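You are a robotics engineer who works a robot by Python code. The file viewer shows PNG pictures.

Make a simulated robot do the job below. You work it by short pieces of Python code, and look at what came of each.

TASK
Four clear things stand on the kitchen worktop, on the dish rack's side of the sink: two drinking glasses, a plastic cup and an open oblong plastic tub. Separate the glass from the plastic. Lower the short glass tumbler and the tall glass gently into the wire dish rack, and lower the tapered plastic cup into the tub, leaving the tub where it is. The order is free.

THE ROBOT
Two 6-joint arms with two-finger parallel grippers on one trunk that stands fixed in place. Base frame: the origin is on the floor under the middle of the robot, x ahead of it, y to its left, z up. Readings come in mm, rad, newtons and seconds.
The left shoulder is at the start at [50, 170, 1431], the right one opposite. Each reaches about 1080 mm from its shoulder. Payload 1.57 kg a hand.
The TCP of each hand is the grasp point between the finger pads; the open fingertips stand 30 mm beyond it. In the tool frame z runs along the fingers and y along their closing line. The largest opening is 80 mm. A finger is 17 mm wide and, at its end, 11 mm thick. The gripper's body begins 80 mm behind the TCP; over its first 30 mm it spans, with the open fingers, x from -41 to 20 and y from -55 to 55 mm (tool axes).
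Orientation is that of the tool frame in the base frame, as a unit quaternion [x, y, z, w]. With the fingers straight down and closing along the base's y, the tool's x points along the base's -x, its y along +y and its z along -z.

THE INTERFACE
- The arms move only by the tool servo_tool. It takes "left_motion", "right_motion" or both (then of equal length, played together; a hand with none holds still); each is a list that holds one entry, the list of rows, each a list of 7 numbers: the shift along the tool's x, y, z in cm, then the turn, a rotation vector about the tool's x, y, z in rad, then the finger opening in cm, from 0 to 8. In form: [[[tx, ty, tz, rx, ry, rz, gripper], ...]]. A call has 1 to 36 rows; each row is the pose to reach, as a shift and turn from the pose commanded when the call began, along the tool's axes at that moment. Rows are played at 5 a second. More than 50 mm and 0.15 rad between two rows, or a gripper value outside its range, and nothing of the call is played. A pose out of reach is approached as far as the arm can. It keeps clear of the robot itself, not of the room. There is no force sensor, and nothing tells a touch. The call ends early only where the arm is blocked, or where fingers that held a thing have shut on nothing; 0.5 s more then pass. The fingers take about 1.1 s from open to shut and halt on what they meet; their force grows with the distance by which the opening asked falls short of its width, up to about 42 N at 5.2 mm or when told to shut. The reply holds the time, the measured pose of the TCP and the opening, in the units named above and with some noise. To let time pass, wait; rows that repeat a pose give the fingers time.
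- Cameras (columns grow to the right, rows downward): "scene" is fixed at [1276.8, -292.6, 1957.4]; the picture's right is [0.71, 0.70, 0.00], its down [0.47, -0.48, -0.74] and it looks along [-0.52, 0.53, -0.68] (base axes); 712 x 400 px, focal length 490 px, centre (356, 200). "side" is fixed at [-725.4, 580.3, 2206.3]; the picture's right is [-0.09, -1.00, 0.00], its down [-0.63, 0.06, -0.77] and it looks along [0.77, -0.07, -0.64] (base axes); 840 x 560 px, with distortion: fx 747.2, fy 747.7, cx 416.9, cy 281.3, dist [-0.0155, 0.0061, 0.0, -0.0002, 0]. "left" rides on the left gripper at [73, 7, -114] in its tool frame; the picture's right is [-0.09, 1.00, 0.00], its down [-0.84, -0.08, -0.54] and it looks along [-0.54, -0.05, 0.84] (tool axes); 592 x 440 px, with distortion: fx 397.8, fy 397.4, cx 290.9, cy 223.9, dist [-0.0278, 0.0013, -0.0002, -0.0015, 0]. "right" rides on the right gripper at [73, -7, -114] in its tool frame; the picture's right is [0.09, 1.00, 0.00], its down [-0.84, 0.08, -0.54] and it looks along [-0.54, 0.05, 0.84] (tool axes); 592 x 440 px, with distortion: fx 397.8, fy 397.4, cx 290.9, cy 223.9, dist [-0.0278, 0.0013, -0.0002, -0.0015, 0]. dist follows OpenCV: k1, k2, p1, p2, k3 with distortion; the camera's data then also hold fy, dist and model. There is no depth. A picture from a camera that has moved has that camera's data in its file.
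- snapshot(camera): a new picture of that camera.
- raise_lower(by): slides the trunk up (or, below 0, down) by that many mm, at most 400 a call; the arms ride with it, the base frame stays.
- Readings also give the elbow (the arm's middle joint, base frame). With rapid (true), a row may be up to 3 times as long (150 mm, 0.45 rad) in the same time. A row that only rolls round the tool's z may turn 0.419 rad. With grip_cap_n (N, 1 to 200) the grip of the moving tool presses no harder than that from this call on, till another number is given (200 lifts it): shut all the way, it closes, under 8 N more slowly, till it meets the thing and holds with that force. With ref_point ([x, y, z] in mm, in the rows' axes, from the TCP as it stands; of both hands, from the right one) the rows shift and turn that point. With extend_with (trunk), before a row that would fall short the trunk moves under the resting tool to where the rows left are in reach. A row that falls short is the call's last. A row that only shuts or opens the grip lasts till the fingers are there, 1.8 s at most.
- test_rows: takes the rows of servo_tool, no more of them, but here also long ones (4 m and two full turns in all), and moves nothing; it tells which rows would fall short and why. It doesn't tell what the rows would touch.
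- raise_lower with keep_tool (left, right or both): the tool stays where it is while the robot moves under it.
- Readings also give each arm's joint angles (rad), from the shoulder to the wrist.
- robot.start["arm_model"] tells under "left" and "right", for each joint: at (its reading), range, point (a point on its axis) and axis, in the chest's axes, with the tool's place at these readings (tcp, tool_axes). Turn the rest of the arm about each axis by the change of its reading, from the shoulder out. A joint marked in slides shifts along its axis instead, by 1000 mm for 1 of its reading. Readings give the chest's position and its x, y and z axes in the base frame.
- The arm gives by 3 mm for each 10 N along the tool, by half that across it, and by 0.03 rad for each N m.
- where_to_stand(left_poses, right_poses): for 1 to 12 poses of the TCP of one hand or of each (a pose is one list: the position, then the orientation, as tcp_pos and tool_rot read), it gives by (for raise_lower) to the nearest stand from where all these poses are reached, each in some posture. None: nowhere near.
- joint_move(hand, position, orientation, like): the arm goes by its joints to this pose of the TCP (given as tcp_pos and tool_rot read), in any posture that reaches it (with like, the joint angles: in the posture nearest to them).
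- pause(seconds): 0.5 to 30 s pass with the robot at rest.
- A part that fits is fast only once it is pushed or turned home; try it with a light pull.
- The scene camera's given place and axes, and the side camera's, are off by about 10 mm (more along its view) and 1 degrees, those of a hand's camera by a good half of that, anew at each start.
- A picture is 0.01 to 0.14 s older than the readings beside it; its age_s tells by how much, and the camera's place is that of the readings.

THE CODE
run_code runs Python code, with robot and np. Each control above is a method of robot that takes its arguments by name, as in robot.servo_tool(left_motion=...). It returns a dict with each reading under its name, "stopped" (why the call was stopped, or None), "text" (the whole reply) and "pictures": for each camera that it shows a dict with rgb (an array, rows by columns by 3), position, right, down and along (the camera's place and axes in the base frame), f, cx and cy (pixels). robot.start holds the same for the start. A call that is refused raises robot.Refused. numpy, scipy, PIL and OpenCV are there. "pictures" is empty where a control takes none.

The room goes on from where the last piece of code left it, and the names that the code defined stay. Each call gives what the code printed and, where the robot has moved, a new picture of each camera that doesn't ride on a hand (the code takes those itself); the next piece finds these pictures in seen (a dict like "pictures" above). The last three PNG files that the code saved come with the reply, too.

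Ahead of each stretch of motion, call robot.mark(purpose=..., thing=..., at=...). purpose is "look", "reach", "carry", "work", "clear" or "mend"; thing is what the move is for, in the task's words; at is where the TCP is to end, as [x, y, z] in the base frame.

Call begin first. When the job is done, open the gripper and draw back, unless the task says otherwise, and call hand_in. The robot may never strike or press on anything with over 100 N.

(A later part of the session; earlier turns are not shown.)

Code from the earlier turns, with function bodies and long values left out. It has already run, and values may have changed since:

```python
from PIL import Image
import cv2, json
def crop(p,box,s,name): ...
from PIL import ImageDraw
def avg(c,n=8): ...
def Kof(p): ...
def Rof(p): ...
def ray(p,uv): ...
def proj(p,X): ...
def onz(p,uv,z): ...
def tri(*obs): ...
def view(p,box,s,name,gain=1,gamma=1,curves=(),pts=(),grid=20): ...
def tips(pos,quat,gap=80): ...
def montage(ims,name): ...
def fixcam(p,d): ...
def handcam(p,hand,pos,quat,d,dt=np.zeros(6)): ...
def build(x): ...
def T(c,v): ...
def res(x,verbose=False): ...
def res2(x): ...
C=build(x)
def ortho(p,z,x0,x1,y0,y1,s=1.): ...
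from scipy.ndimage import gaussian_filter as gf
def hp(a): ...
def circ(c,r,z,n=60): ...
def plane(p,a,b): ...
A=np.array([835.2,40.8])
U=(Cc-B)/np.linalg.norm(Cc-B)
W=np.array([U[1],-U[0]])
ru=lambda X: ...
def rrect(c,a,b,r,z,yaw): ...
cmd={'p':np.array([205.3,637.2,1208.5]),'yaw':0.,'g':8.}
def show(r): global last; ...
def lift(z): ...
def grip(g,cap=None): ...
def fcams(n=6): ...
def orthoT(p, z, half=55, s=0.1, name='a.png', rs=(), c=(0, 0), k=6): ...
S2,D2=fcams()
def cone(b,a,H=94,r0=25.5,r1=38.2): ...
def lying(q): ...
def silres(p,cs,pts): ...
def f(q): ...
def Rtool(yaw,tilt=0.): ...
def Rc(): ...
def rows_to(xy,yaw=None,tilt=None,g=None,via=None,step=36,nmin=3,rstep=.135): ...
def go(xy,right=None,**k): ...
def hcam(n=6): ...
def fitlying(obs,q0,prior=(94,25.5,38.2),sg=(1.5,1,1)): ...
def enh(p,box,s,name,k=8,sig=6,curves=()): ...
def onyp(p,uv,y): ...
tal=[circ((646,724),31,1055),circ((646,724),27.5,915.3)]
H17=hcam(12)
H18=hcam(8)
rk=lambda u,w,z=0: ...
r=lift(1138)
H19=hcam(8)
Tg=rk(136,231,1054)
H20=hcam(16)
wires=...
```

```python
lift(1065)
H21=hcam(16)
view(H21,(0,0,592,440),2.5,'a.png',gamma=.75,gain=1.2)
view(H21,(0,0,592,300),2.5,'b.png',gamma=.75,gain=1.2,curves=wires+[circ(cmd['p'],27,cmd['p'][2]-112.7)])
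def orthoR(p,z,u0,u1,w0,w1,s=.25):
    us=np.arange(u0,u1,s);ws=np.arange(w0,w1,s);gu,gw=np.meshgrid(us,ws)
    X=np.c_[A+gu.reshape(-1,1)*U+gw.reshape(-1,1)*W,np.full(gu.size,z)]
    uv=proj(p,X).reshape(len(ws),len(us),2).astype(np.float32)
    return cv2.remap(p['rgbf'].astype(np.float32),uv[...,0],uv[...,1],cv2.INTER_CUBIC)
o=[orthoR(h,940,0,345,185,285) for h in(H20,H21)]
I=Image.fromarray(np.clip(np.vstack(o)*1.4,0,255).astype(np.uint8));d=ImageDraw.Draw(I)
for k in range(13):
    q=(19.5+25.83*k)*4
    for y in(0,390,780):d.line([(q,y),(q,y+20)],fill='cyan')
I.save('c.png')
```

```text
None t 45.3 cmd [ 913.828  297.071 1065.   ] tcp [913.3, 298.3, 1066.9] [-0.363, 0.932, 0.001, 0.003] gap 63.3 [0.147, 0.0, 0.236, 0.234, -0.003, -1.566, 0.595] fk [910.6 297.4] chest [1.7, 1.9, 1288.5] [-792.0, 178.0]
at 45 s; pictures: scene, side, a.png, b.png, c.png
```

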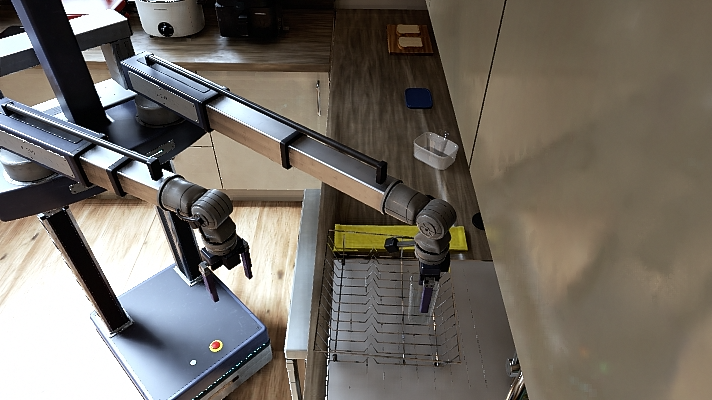

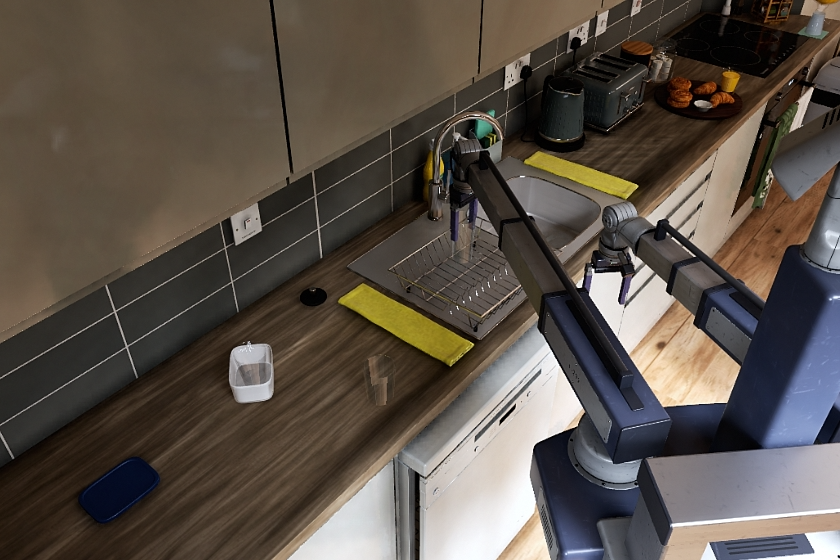

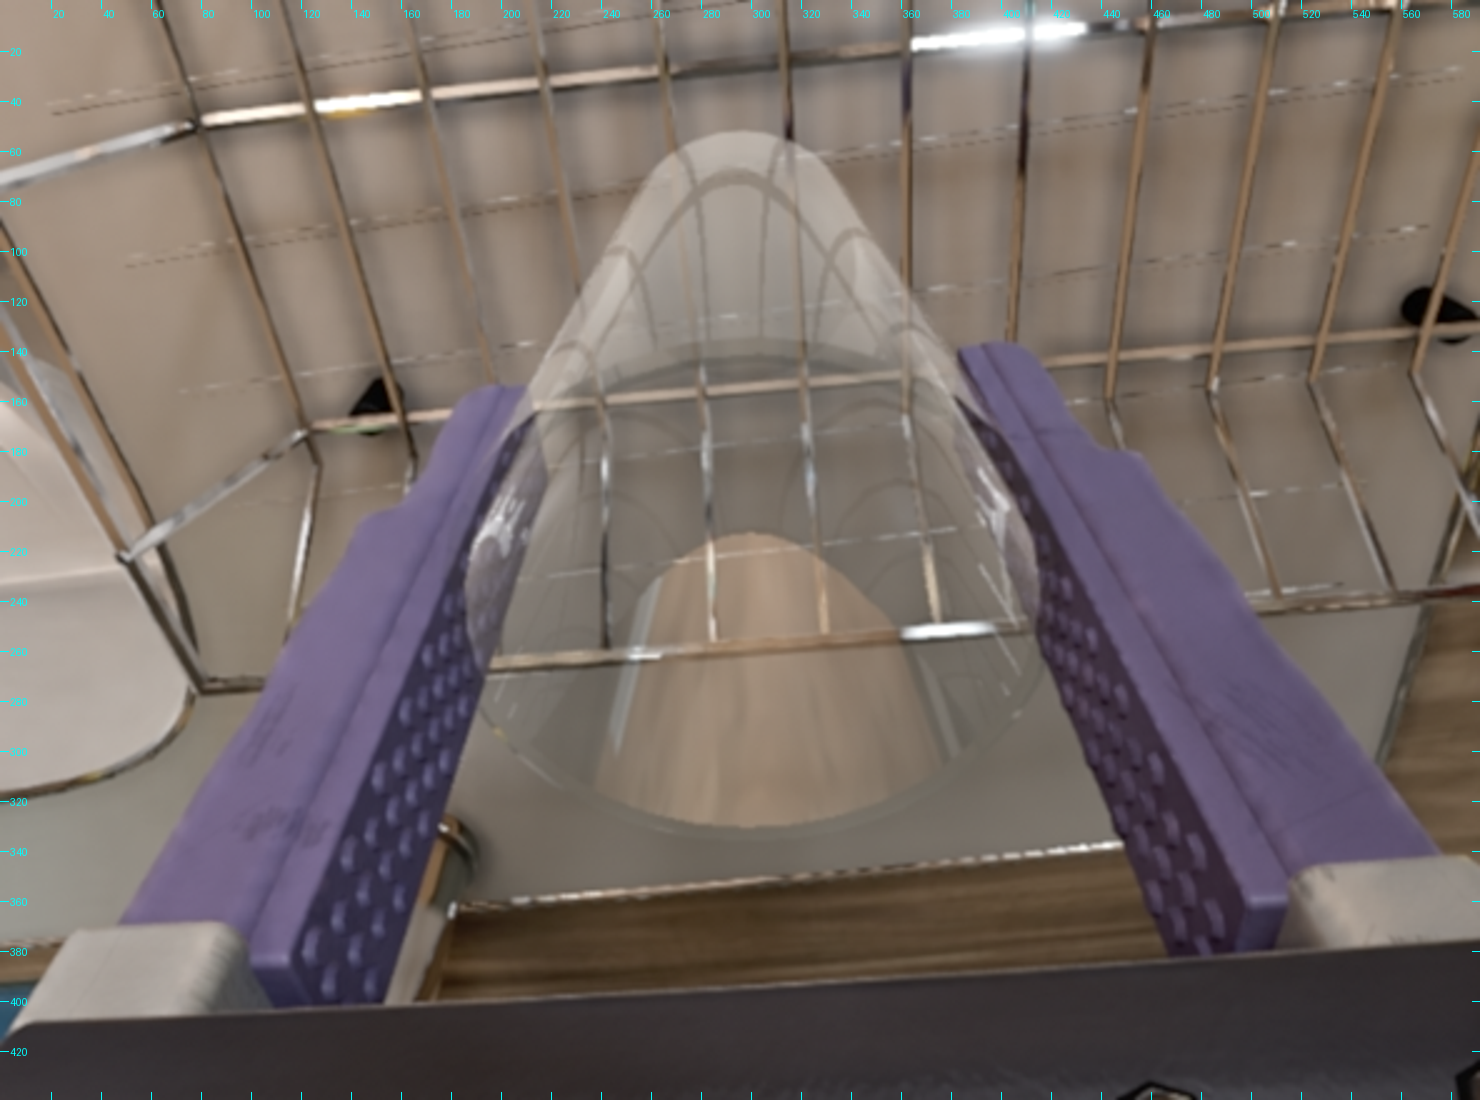

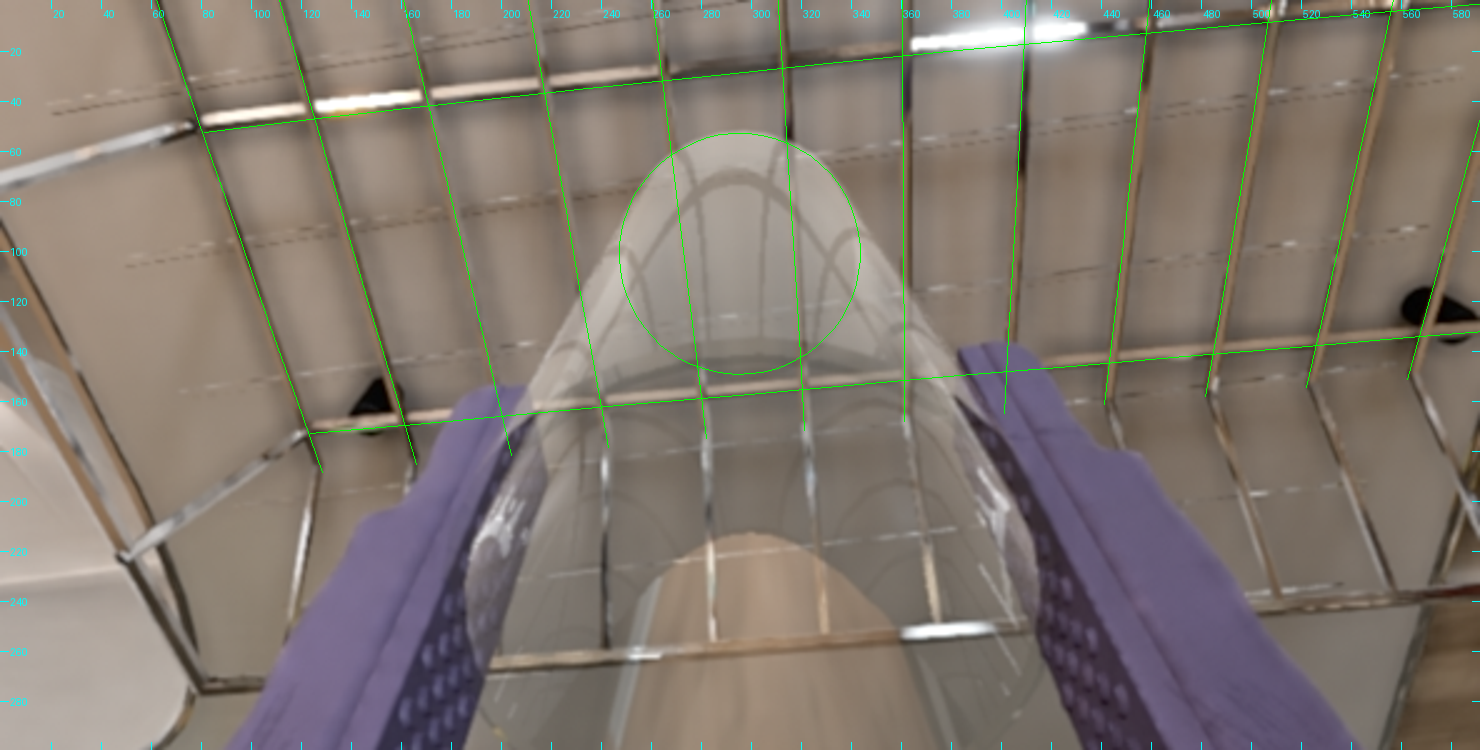

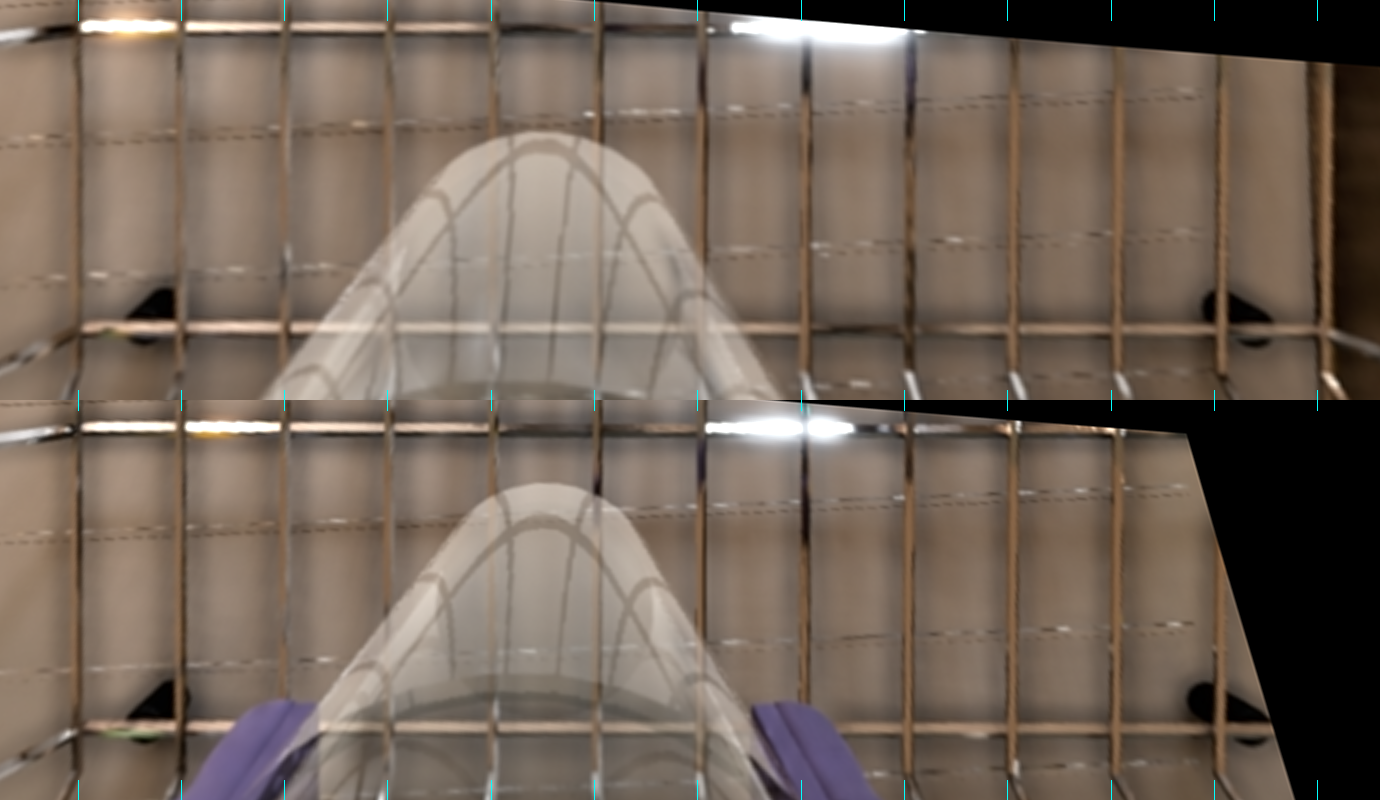

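```python
lift(1052.7)
H22=hcam(16)
view(H22,(0,0,592,440),2,'a.png',gamma=.75,gain=1.2,curves=[circ(cmd['p'],27,cmd['p'][2]-112.7)])
montage([enh(H21,(170,30,430,350),3,'/tmp/t.jpg',k=4),enh(H22,(170,30,430,350),3,'/tmp/t.jpg',k=4)],'b.png')
def wirepos(h,z,w0=205,w1=215):
    o=orthoR(h,z,0,345,w0,w1);pr=(o[...,2]/(o[...,0]+1)).mean(0);pr=gf(pr,3);out=[]
    for k in range(12):
        i=int((19.3+26.05*k)*4);seg=pr[i-14:i+15];wt=np.clip(np.median(pr[i-40:i+40])-seg,0,None)**2
        out.append((i-14+(wt*np.arange(29)).sum()/(wt.sum()+1e-12))/4)
    return np.array(out)
for h in(H20,H21,H22): print(wirepos(h,939,232,246).round(2))
```

```text
None t 46.2 cmd [ 913.828  297.071 1052.7  ] tcp [913.9, 297.0, 1053.8] [-0.363, 0.932, 0.001, 0.002] gap 63.2 [0.145, 0.0, 0.237, 0.236, -0.003, -1.566, 0.595] fk [913.8 296.1] chest [0.7, 0.2, 1274.9] [-780.0, 190.0]
[ 18.4   44.13  70.34  96.07 122.88 149.43 175.55 201.63 227.64 253.72 279.87 305.81]
[ 18.24  44.61  69.61  95.99 122.63 149.04 175.45 201.32 227.39 253.41 279.53 305.34]
[ 18.4   45.02  70.38  94.95 123.22 149.86 176.22 202.28 228.49 254.7  280.81 307.82]
at 46 s; pictures: scene, side, a.png, b.png
```

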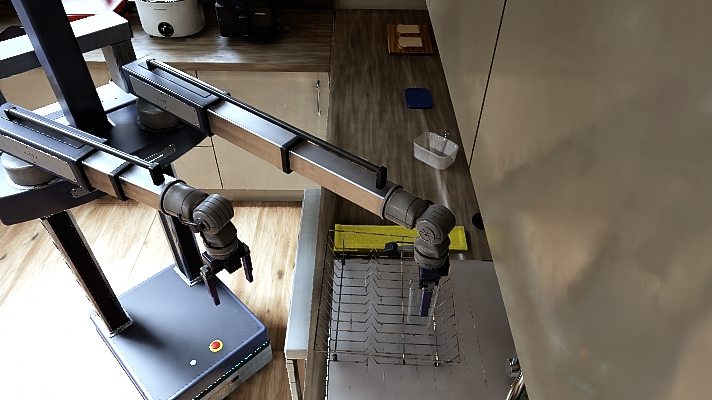

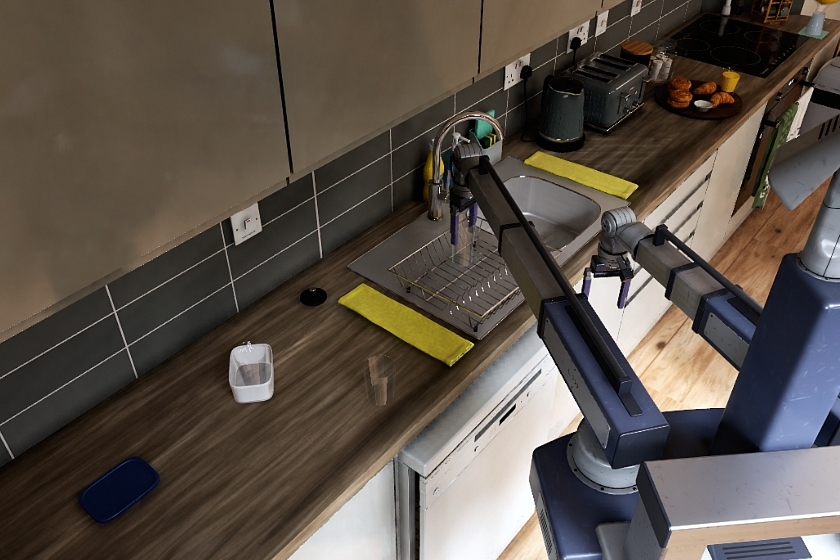

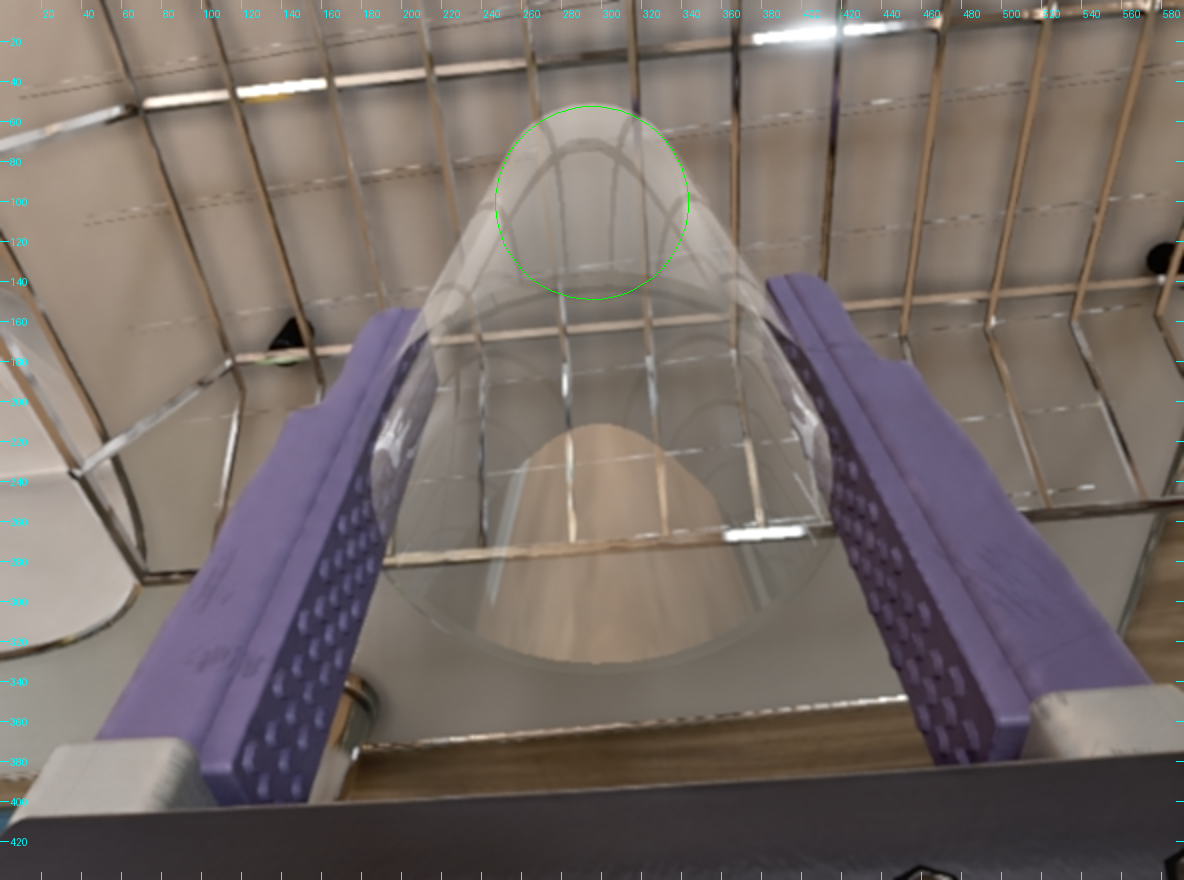

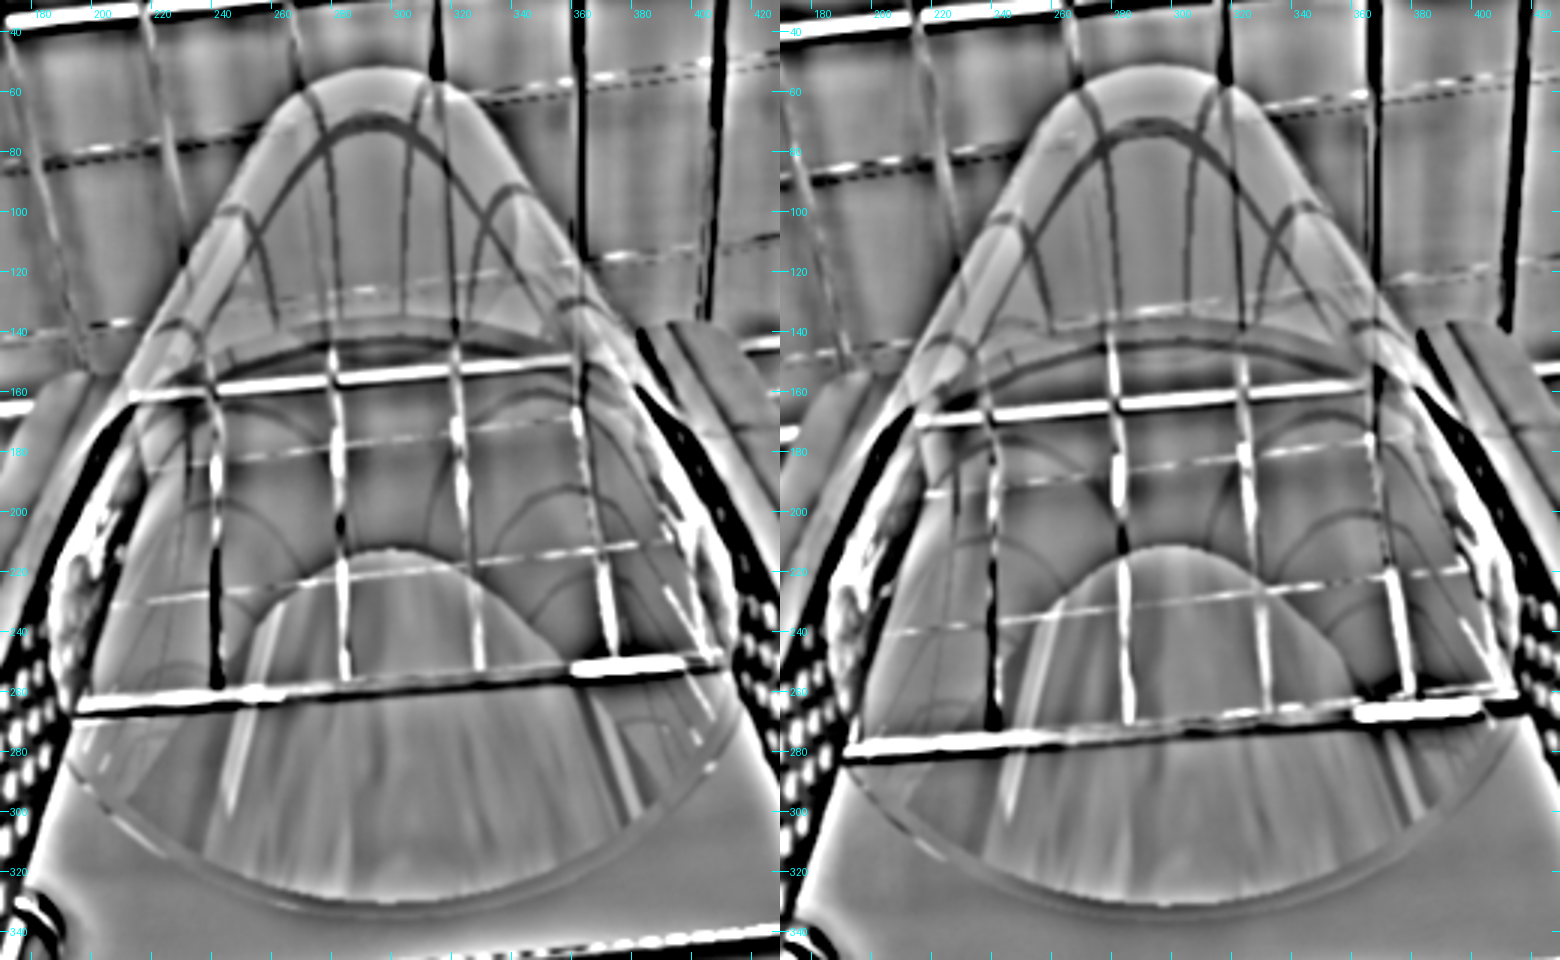

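```python
robot.mark(purpose='clear',thing='tall glass',at=[913.8,297.1,1135])
r=grip(8)
H23=hcam(12)
view(H23,(0,0,592,440),2,'a.png',gamma=.75,gain=1.2,curves=[circ(cmd['p'],27,940),circ(cmd['p'],32.3,1080)])
S10,D10=fcams(12)
tum=[circ((458.5,549.3),36.3,1011),circ((458.5,549.3),32,915.3)]
montage([view(S10,(338,148,380,202),14,'/tmp/t.jpg',gamma=.7,gain=1.5,grid=10,curves=tum),view(D10,(355,345,405,412),12,'/tmp/t.jpg',gamma=.7,gain=1.5,grid=10,curves=tum),view(C['L'],(190,235,285,350),7,'/tmp/t.jpg',gamma=.7,gain=1.5,curves=tum)],'b.png')
```

```text
None t 46.9 cmd [ 913.828  297.071 1052.7  ] tcp [914.3, 297.5, 1052.9] [-0.363, 0.932, 0.001, 0.002] gap 79.8 [0.147, 0.0, 0.237, 0.236, -0.002, -1.567, 0.595] fk [913.6 297.9] chest [0.5, 0.1, 1275.0] [-780.0, 190.0]
at 47 s; pictures: scene, side, a.png, b.png
```

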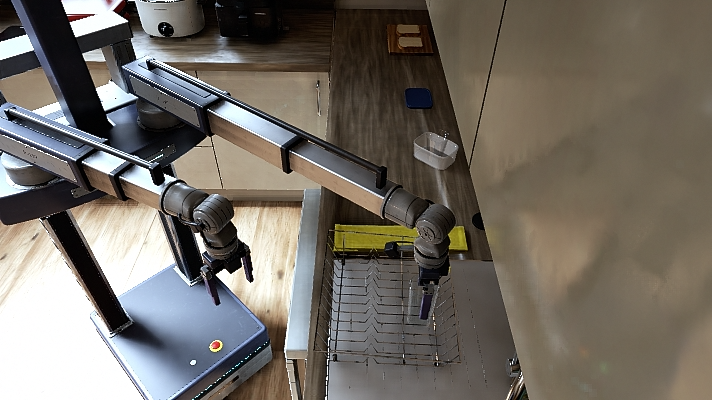

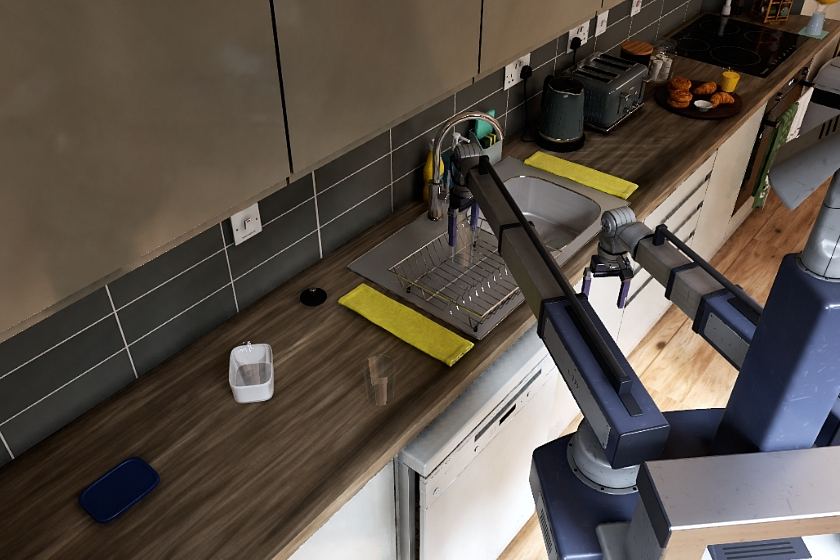

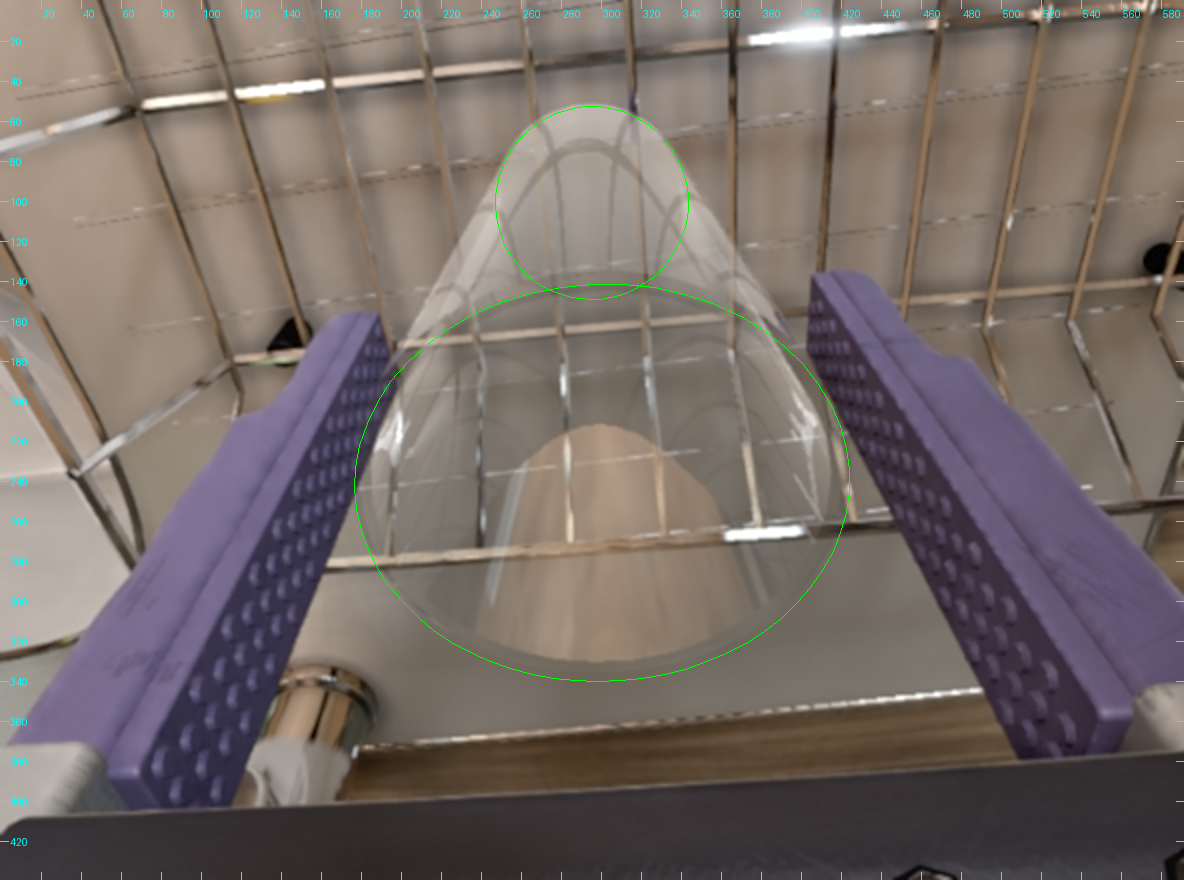

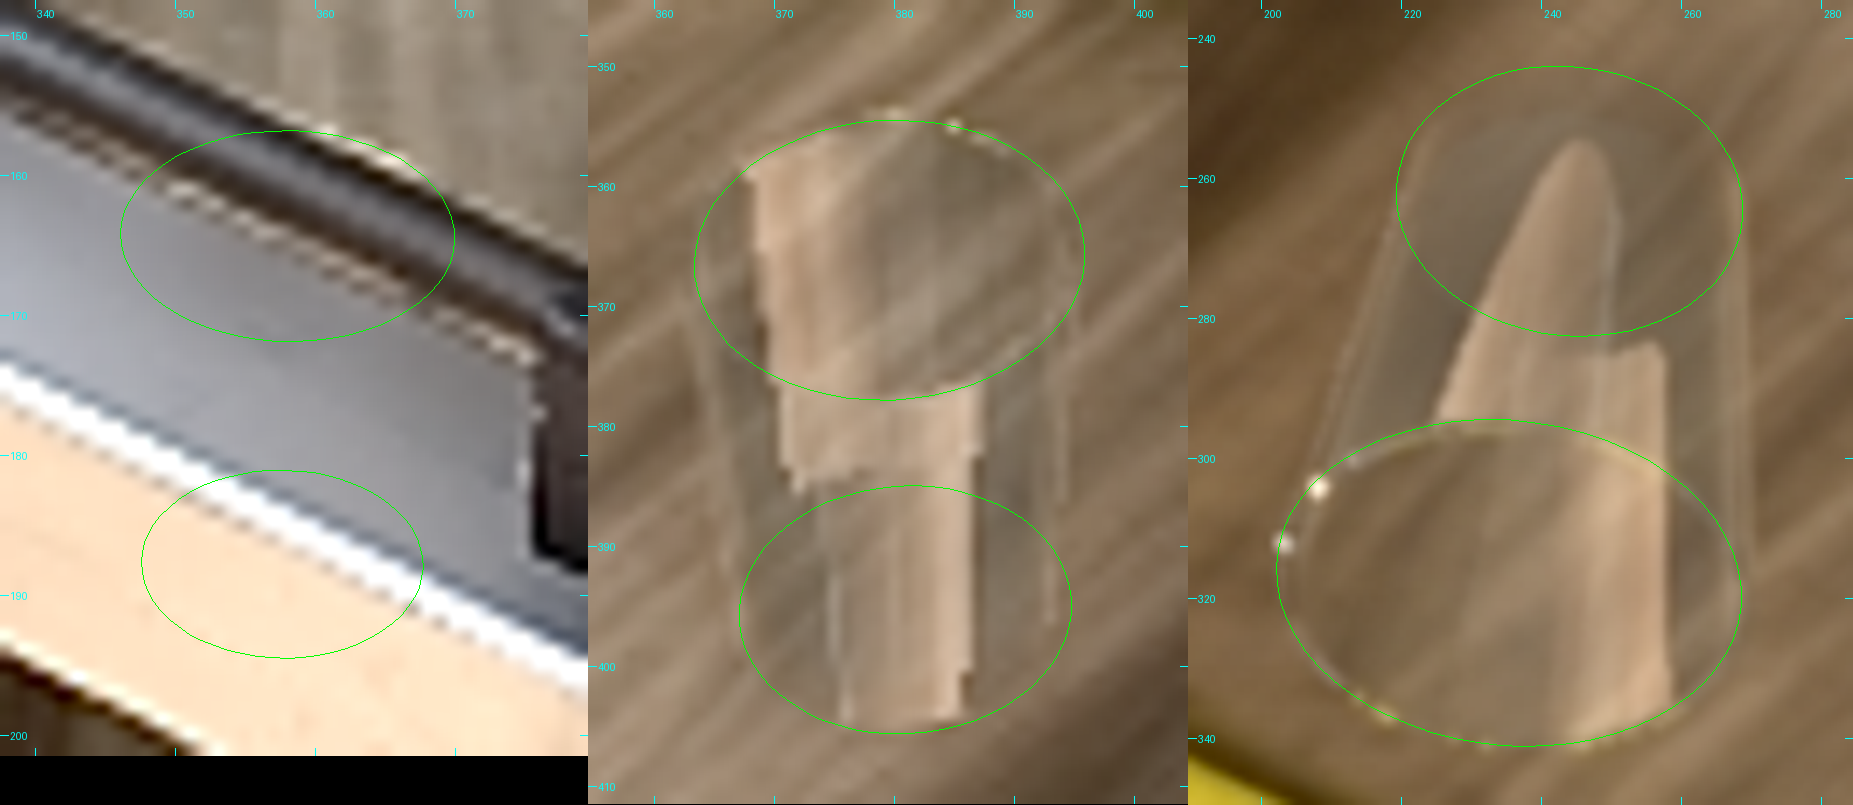

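```python
lift(1132)
H24=hcam(6)
tc=np.array([458.5,549.6])
robot.mark(purpose='reach',thing='short glass tumbler',at=[458.5,549.6,995])
go(tc-26*W,step=48)
H25=hcam(16)
view(H24,(0,0,592,440),1.5,'c.png',gamma=.75,gain=1.2,curves=[circ(Tg,27,940),circ(Tg,32.3,1080)])
view(H25,(0,0,592,440),2,'b.png',gamma=.75,gain=1.2,curves=tum)
orthoT(H25,1011,half=70,s=.125,k=4)
```

```text
None t 48.4 cmd [ 913.828  297.071 1132.   ] tcp [914.2, 296.8, 1132.6] [-0.363, 0.932, 0.001, 0.002] gap 79.8 [0.147, 0.0, 0.237, 0.236, -0.002, -1.567, 0.595] fk [913.6 297.9] chest [1.3, 1.0, 1352.8] [-859.0, 111.0]
None t 52.9 cmd [ 439.317  532.049 1132.   ] tcp [437.8, 532.8, 1133.9] [-0.363, 0.932, 0.001, 0.002] gap 79.8 [0.75, 0.0, 0.066, 0.065, 0.0, -1.567, -0.009] fk [438.5 532. ] chest [0.3, 1.8, 1353.3] [-859.0, 111.0]
at 53 s; pictures: scene, side, c.png, b.png, a.png
```

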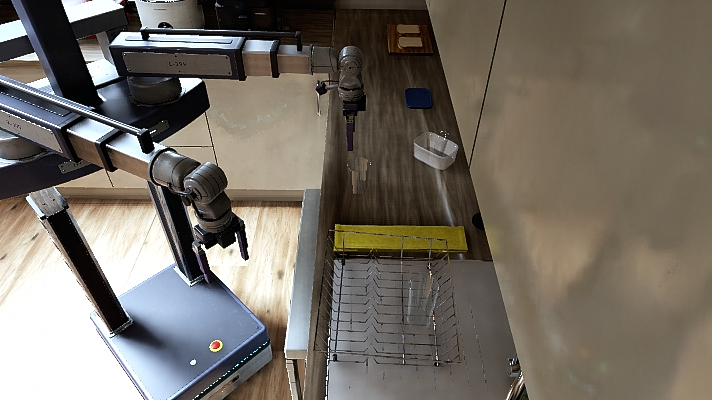

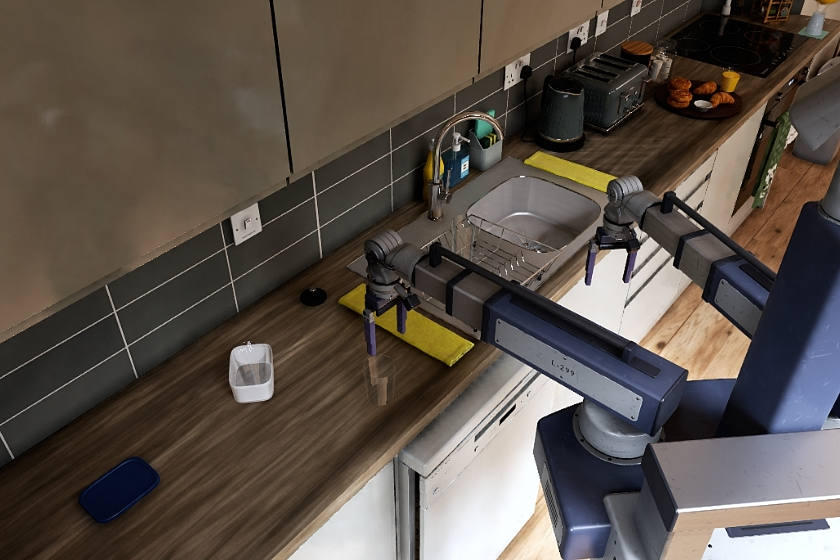

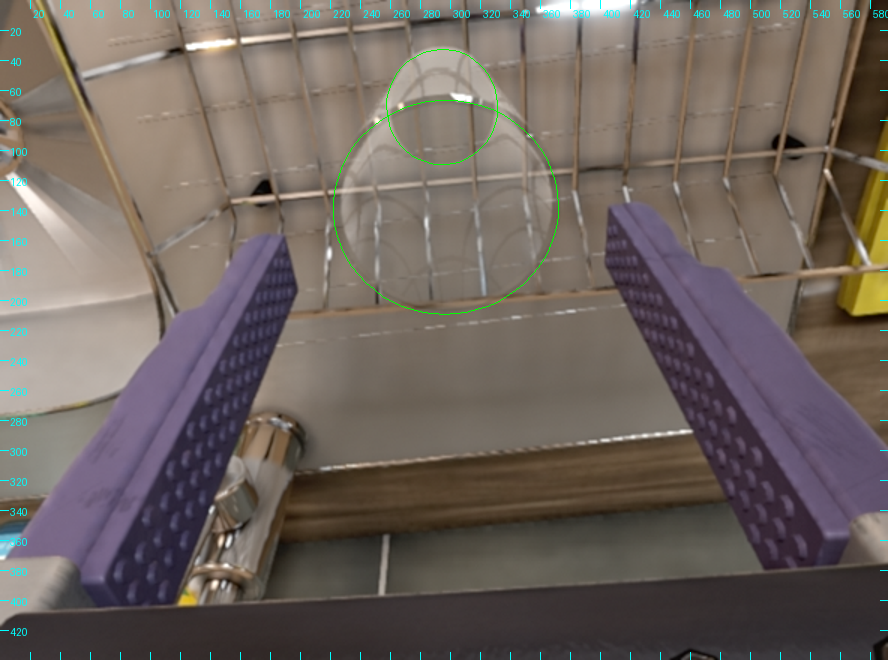

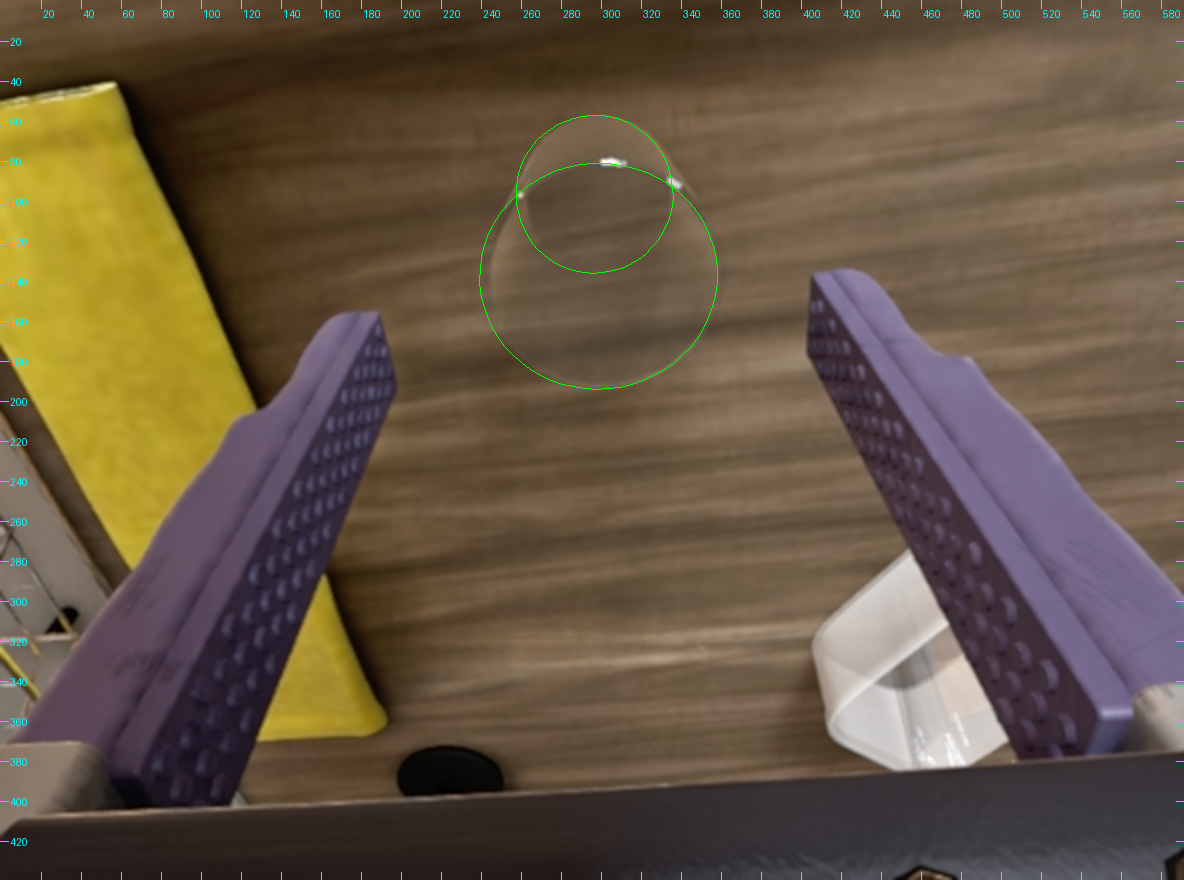

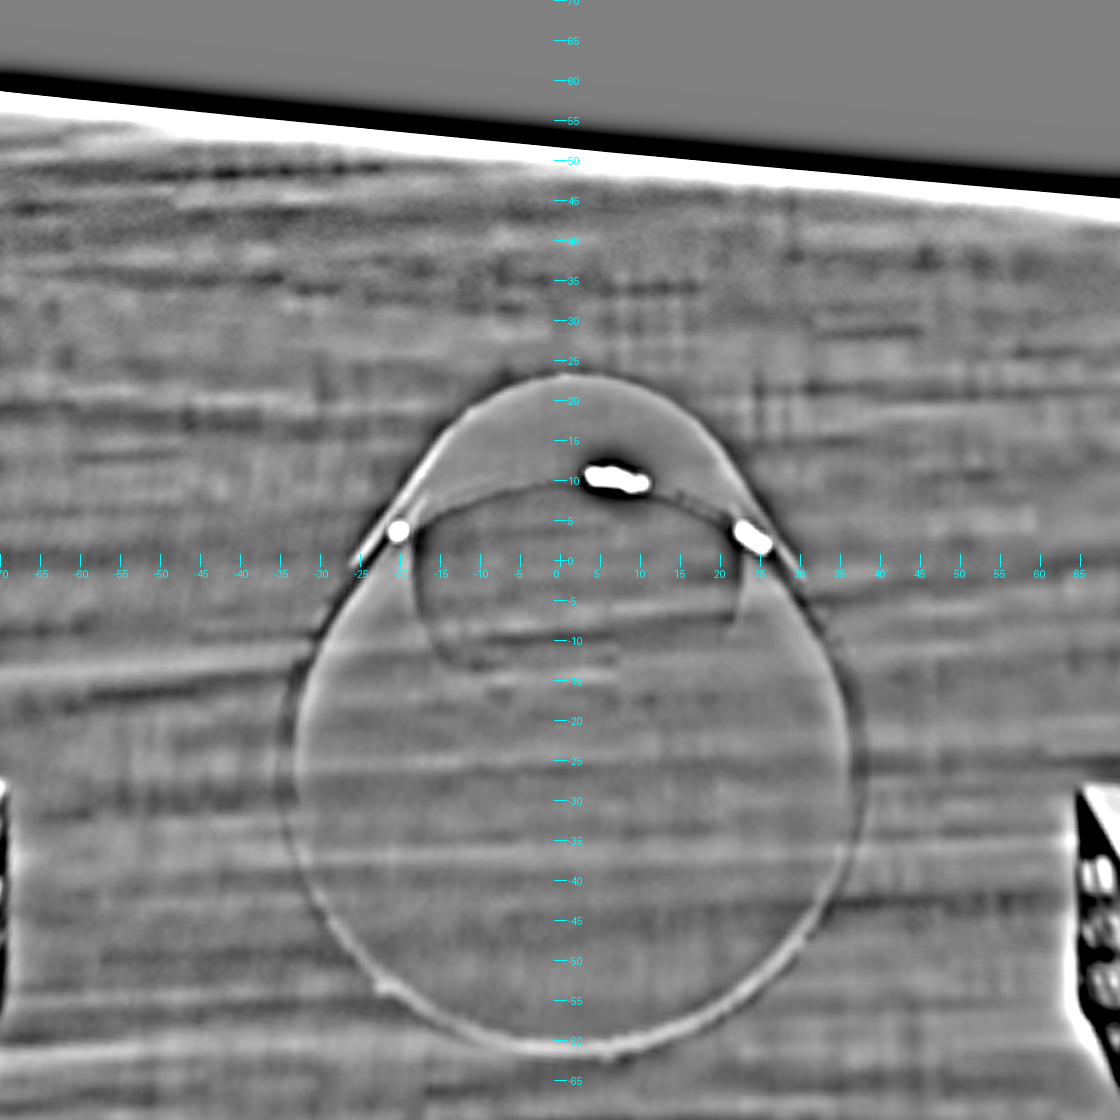

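```python
lift(995)
H26=hcam(16)
view(H26,(0,0,592,440),2,'b.png',gamma=.75,gain=1.2,curves=tum)
orthoT(H26,1011,half=70,s=.125,k=4)
```

```text
None t 54.8 cmd [439.317 532.049 995.   ] tcp [439.7, 532.5, 995.6] [-0.363, 0.932, 0.001, 0.002] gap 79.8 [0.749, 0.0, 0.066, 0.065, 0.0, -1.566, -0.007] fk [438.9 531.6] chest [-0.3, -0.0, 1214.2] [-722.0, 248.0]
at 55 s; pictures: scene, side, b.png, a.png
```

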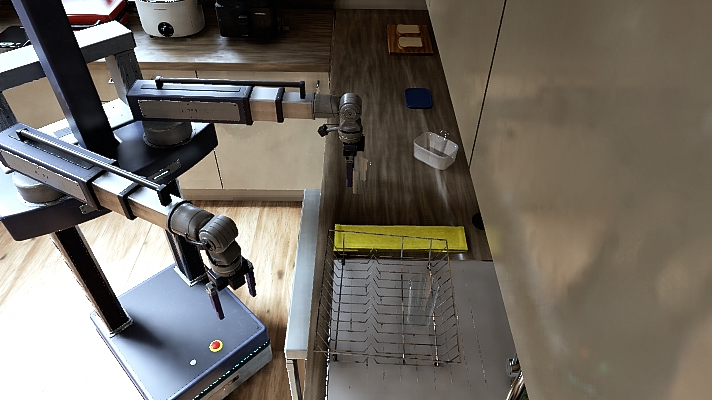

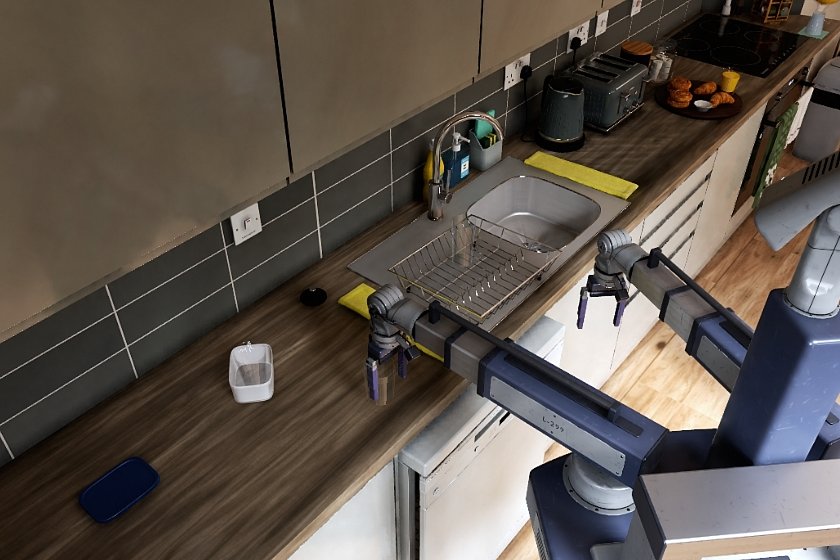

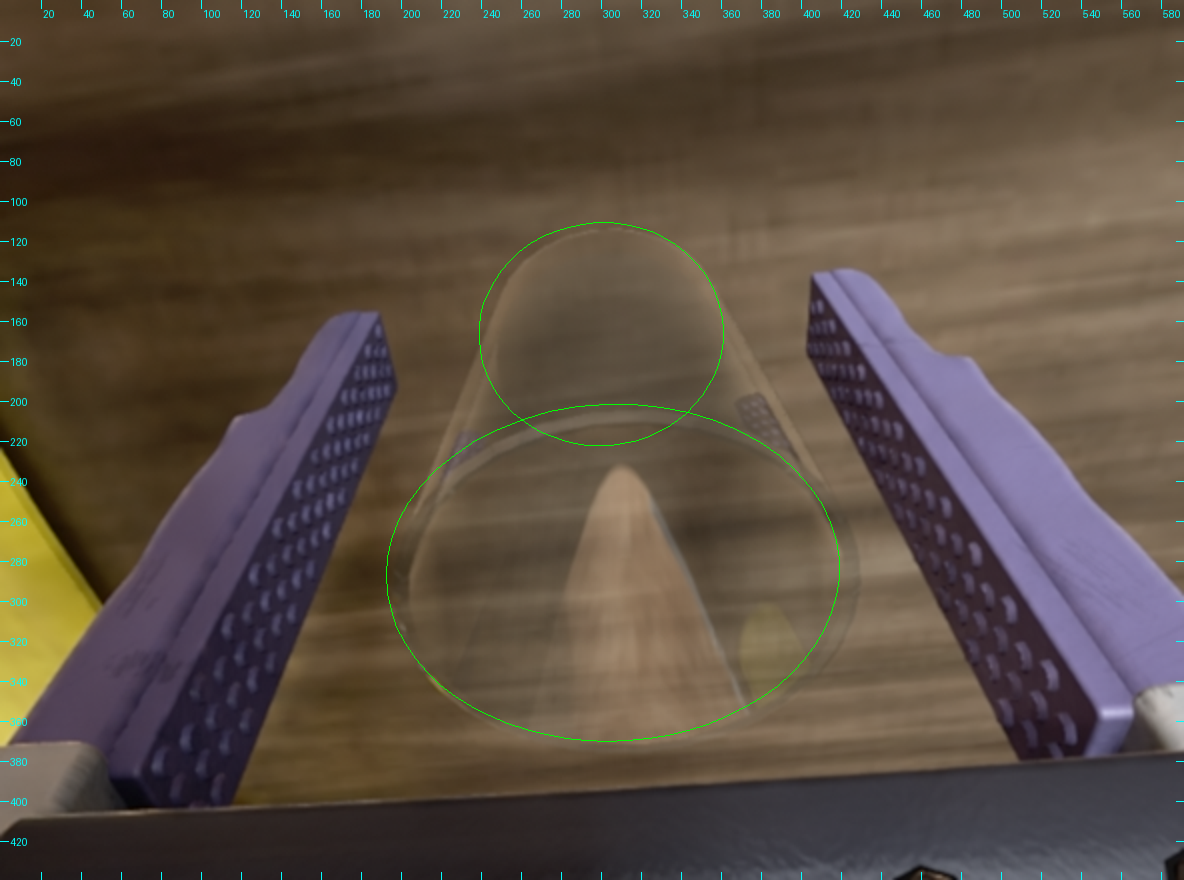

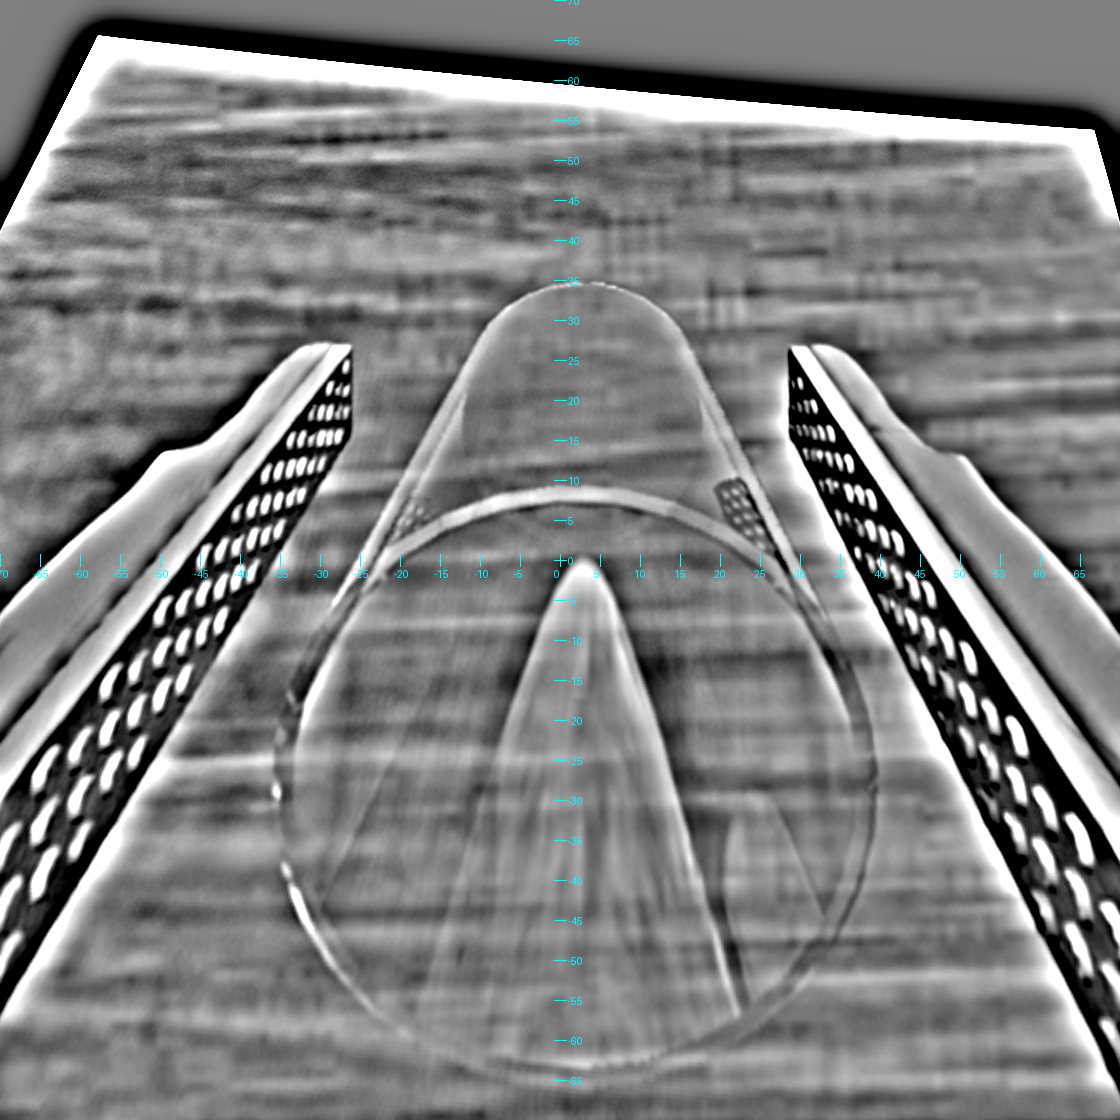

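```python
Rt=Rc()
go(cmd['p']+Rt@[-24.5,2.0,0],via=(cmd['p']+Rt@[-5,2.0,0])[:2],nmin=4)
H27=hcam(12)
orthoT(H27,1014,k=4)
```

```text
None t 56.0 cmd [456.029 550.076 995.   ] tcp [457.6, 551.6, 994.8] [-0.363, 0.932, 0.001, 0.002] gap 79.8 [0.752, 0.0, 0.079, 0.077, 0.0, -1.567, -0.01] fk [456.1 549.8] chest [1.1, 1.2, 1217.6] [-722.0, 248.0]
at 56 s; pictures: scene, side, a.png
```

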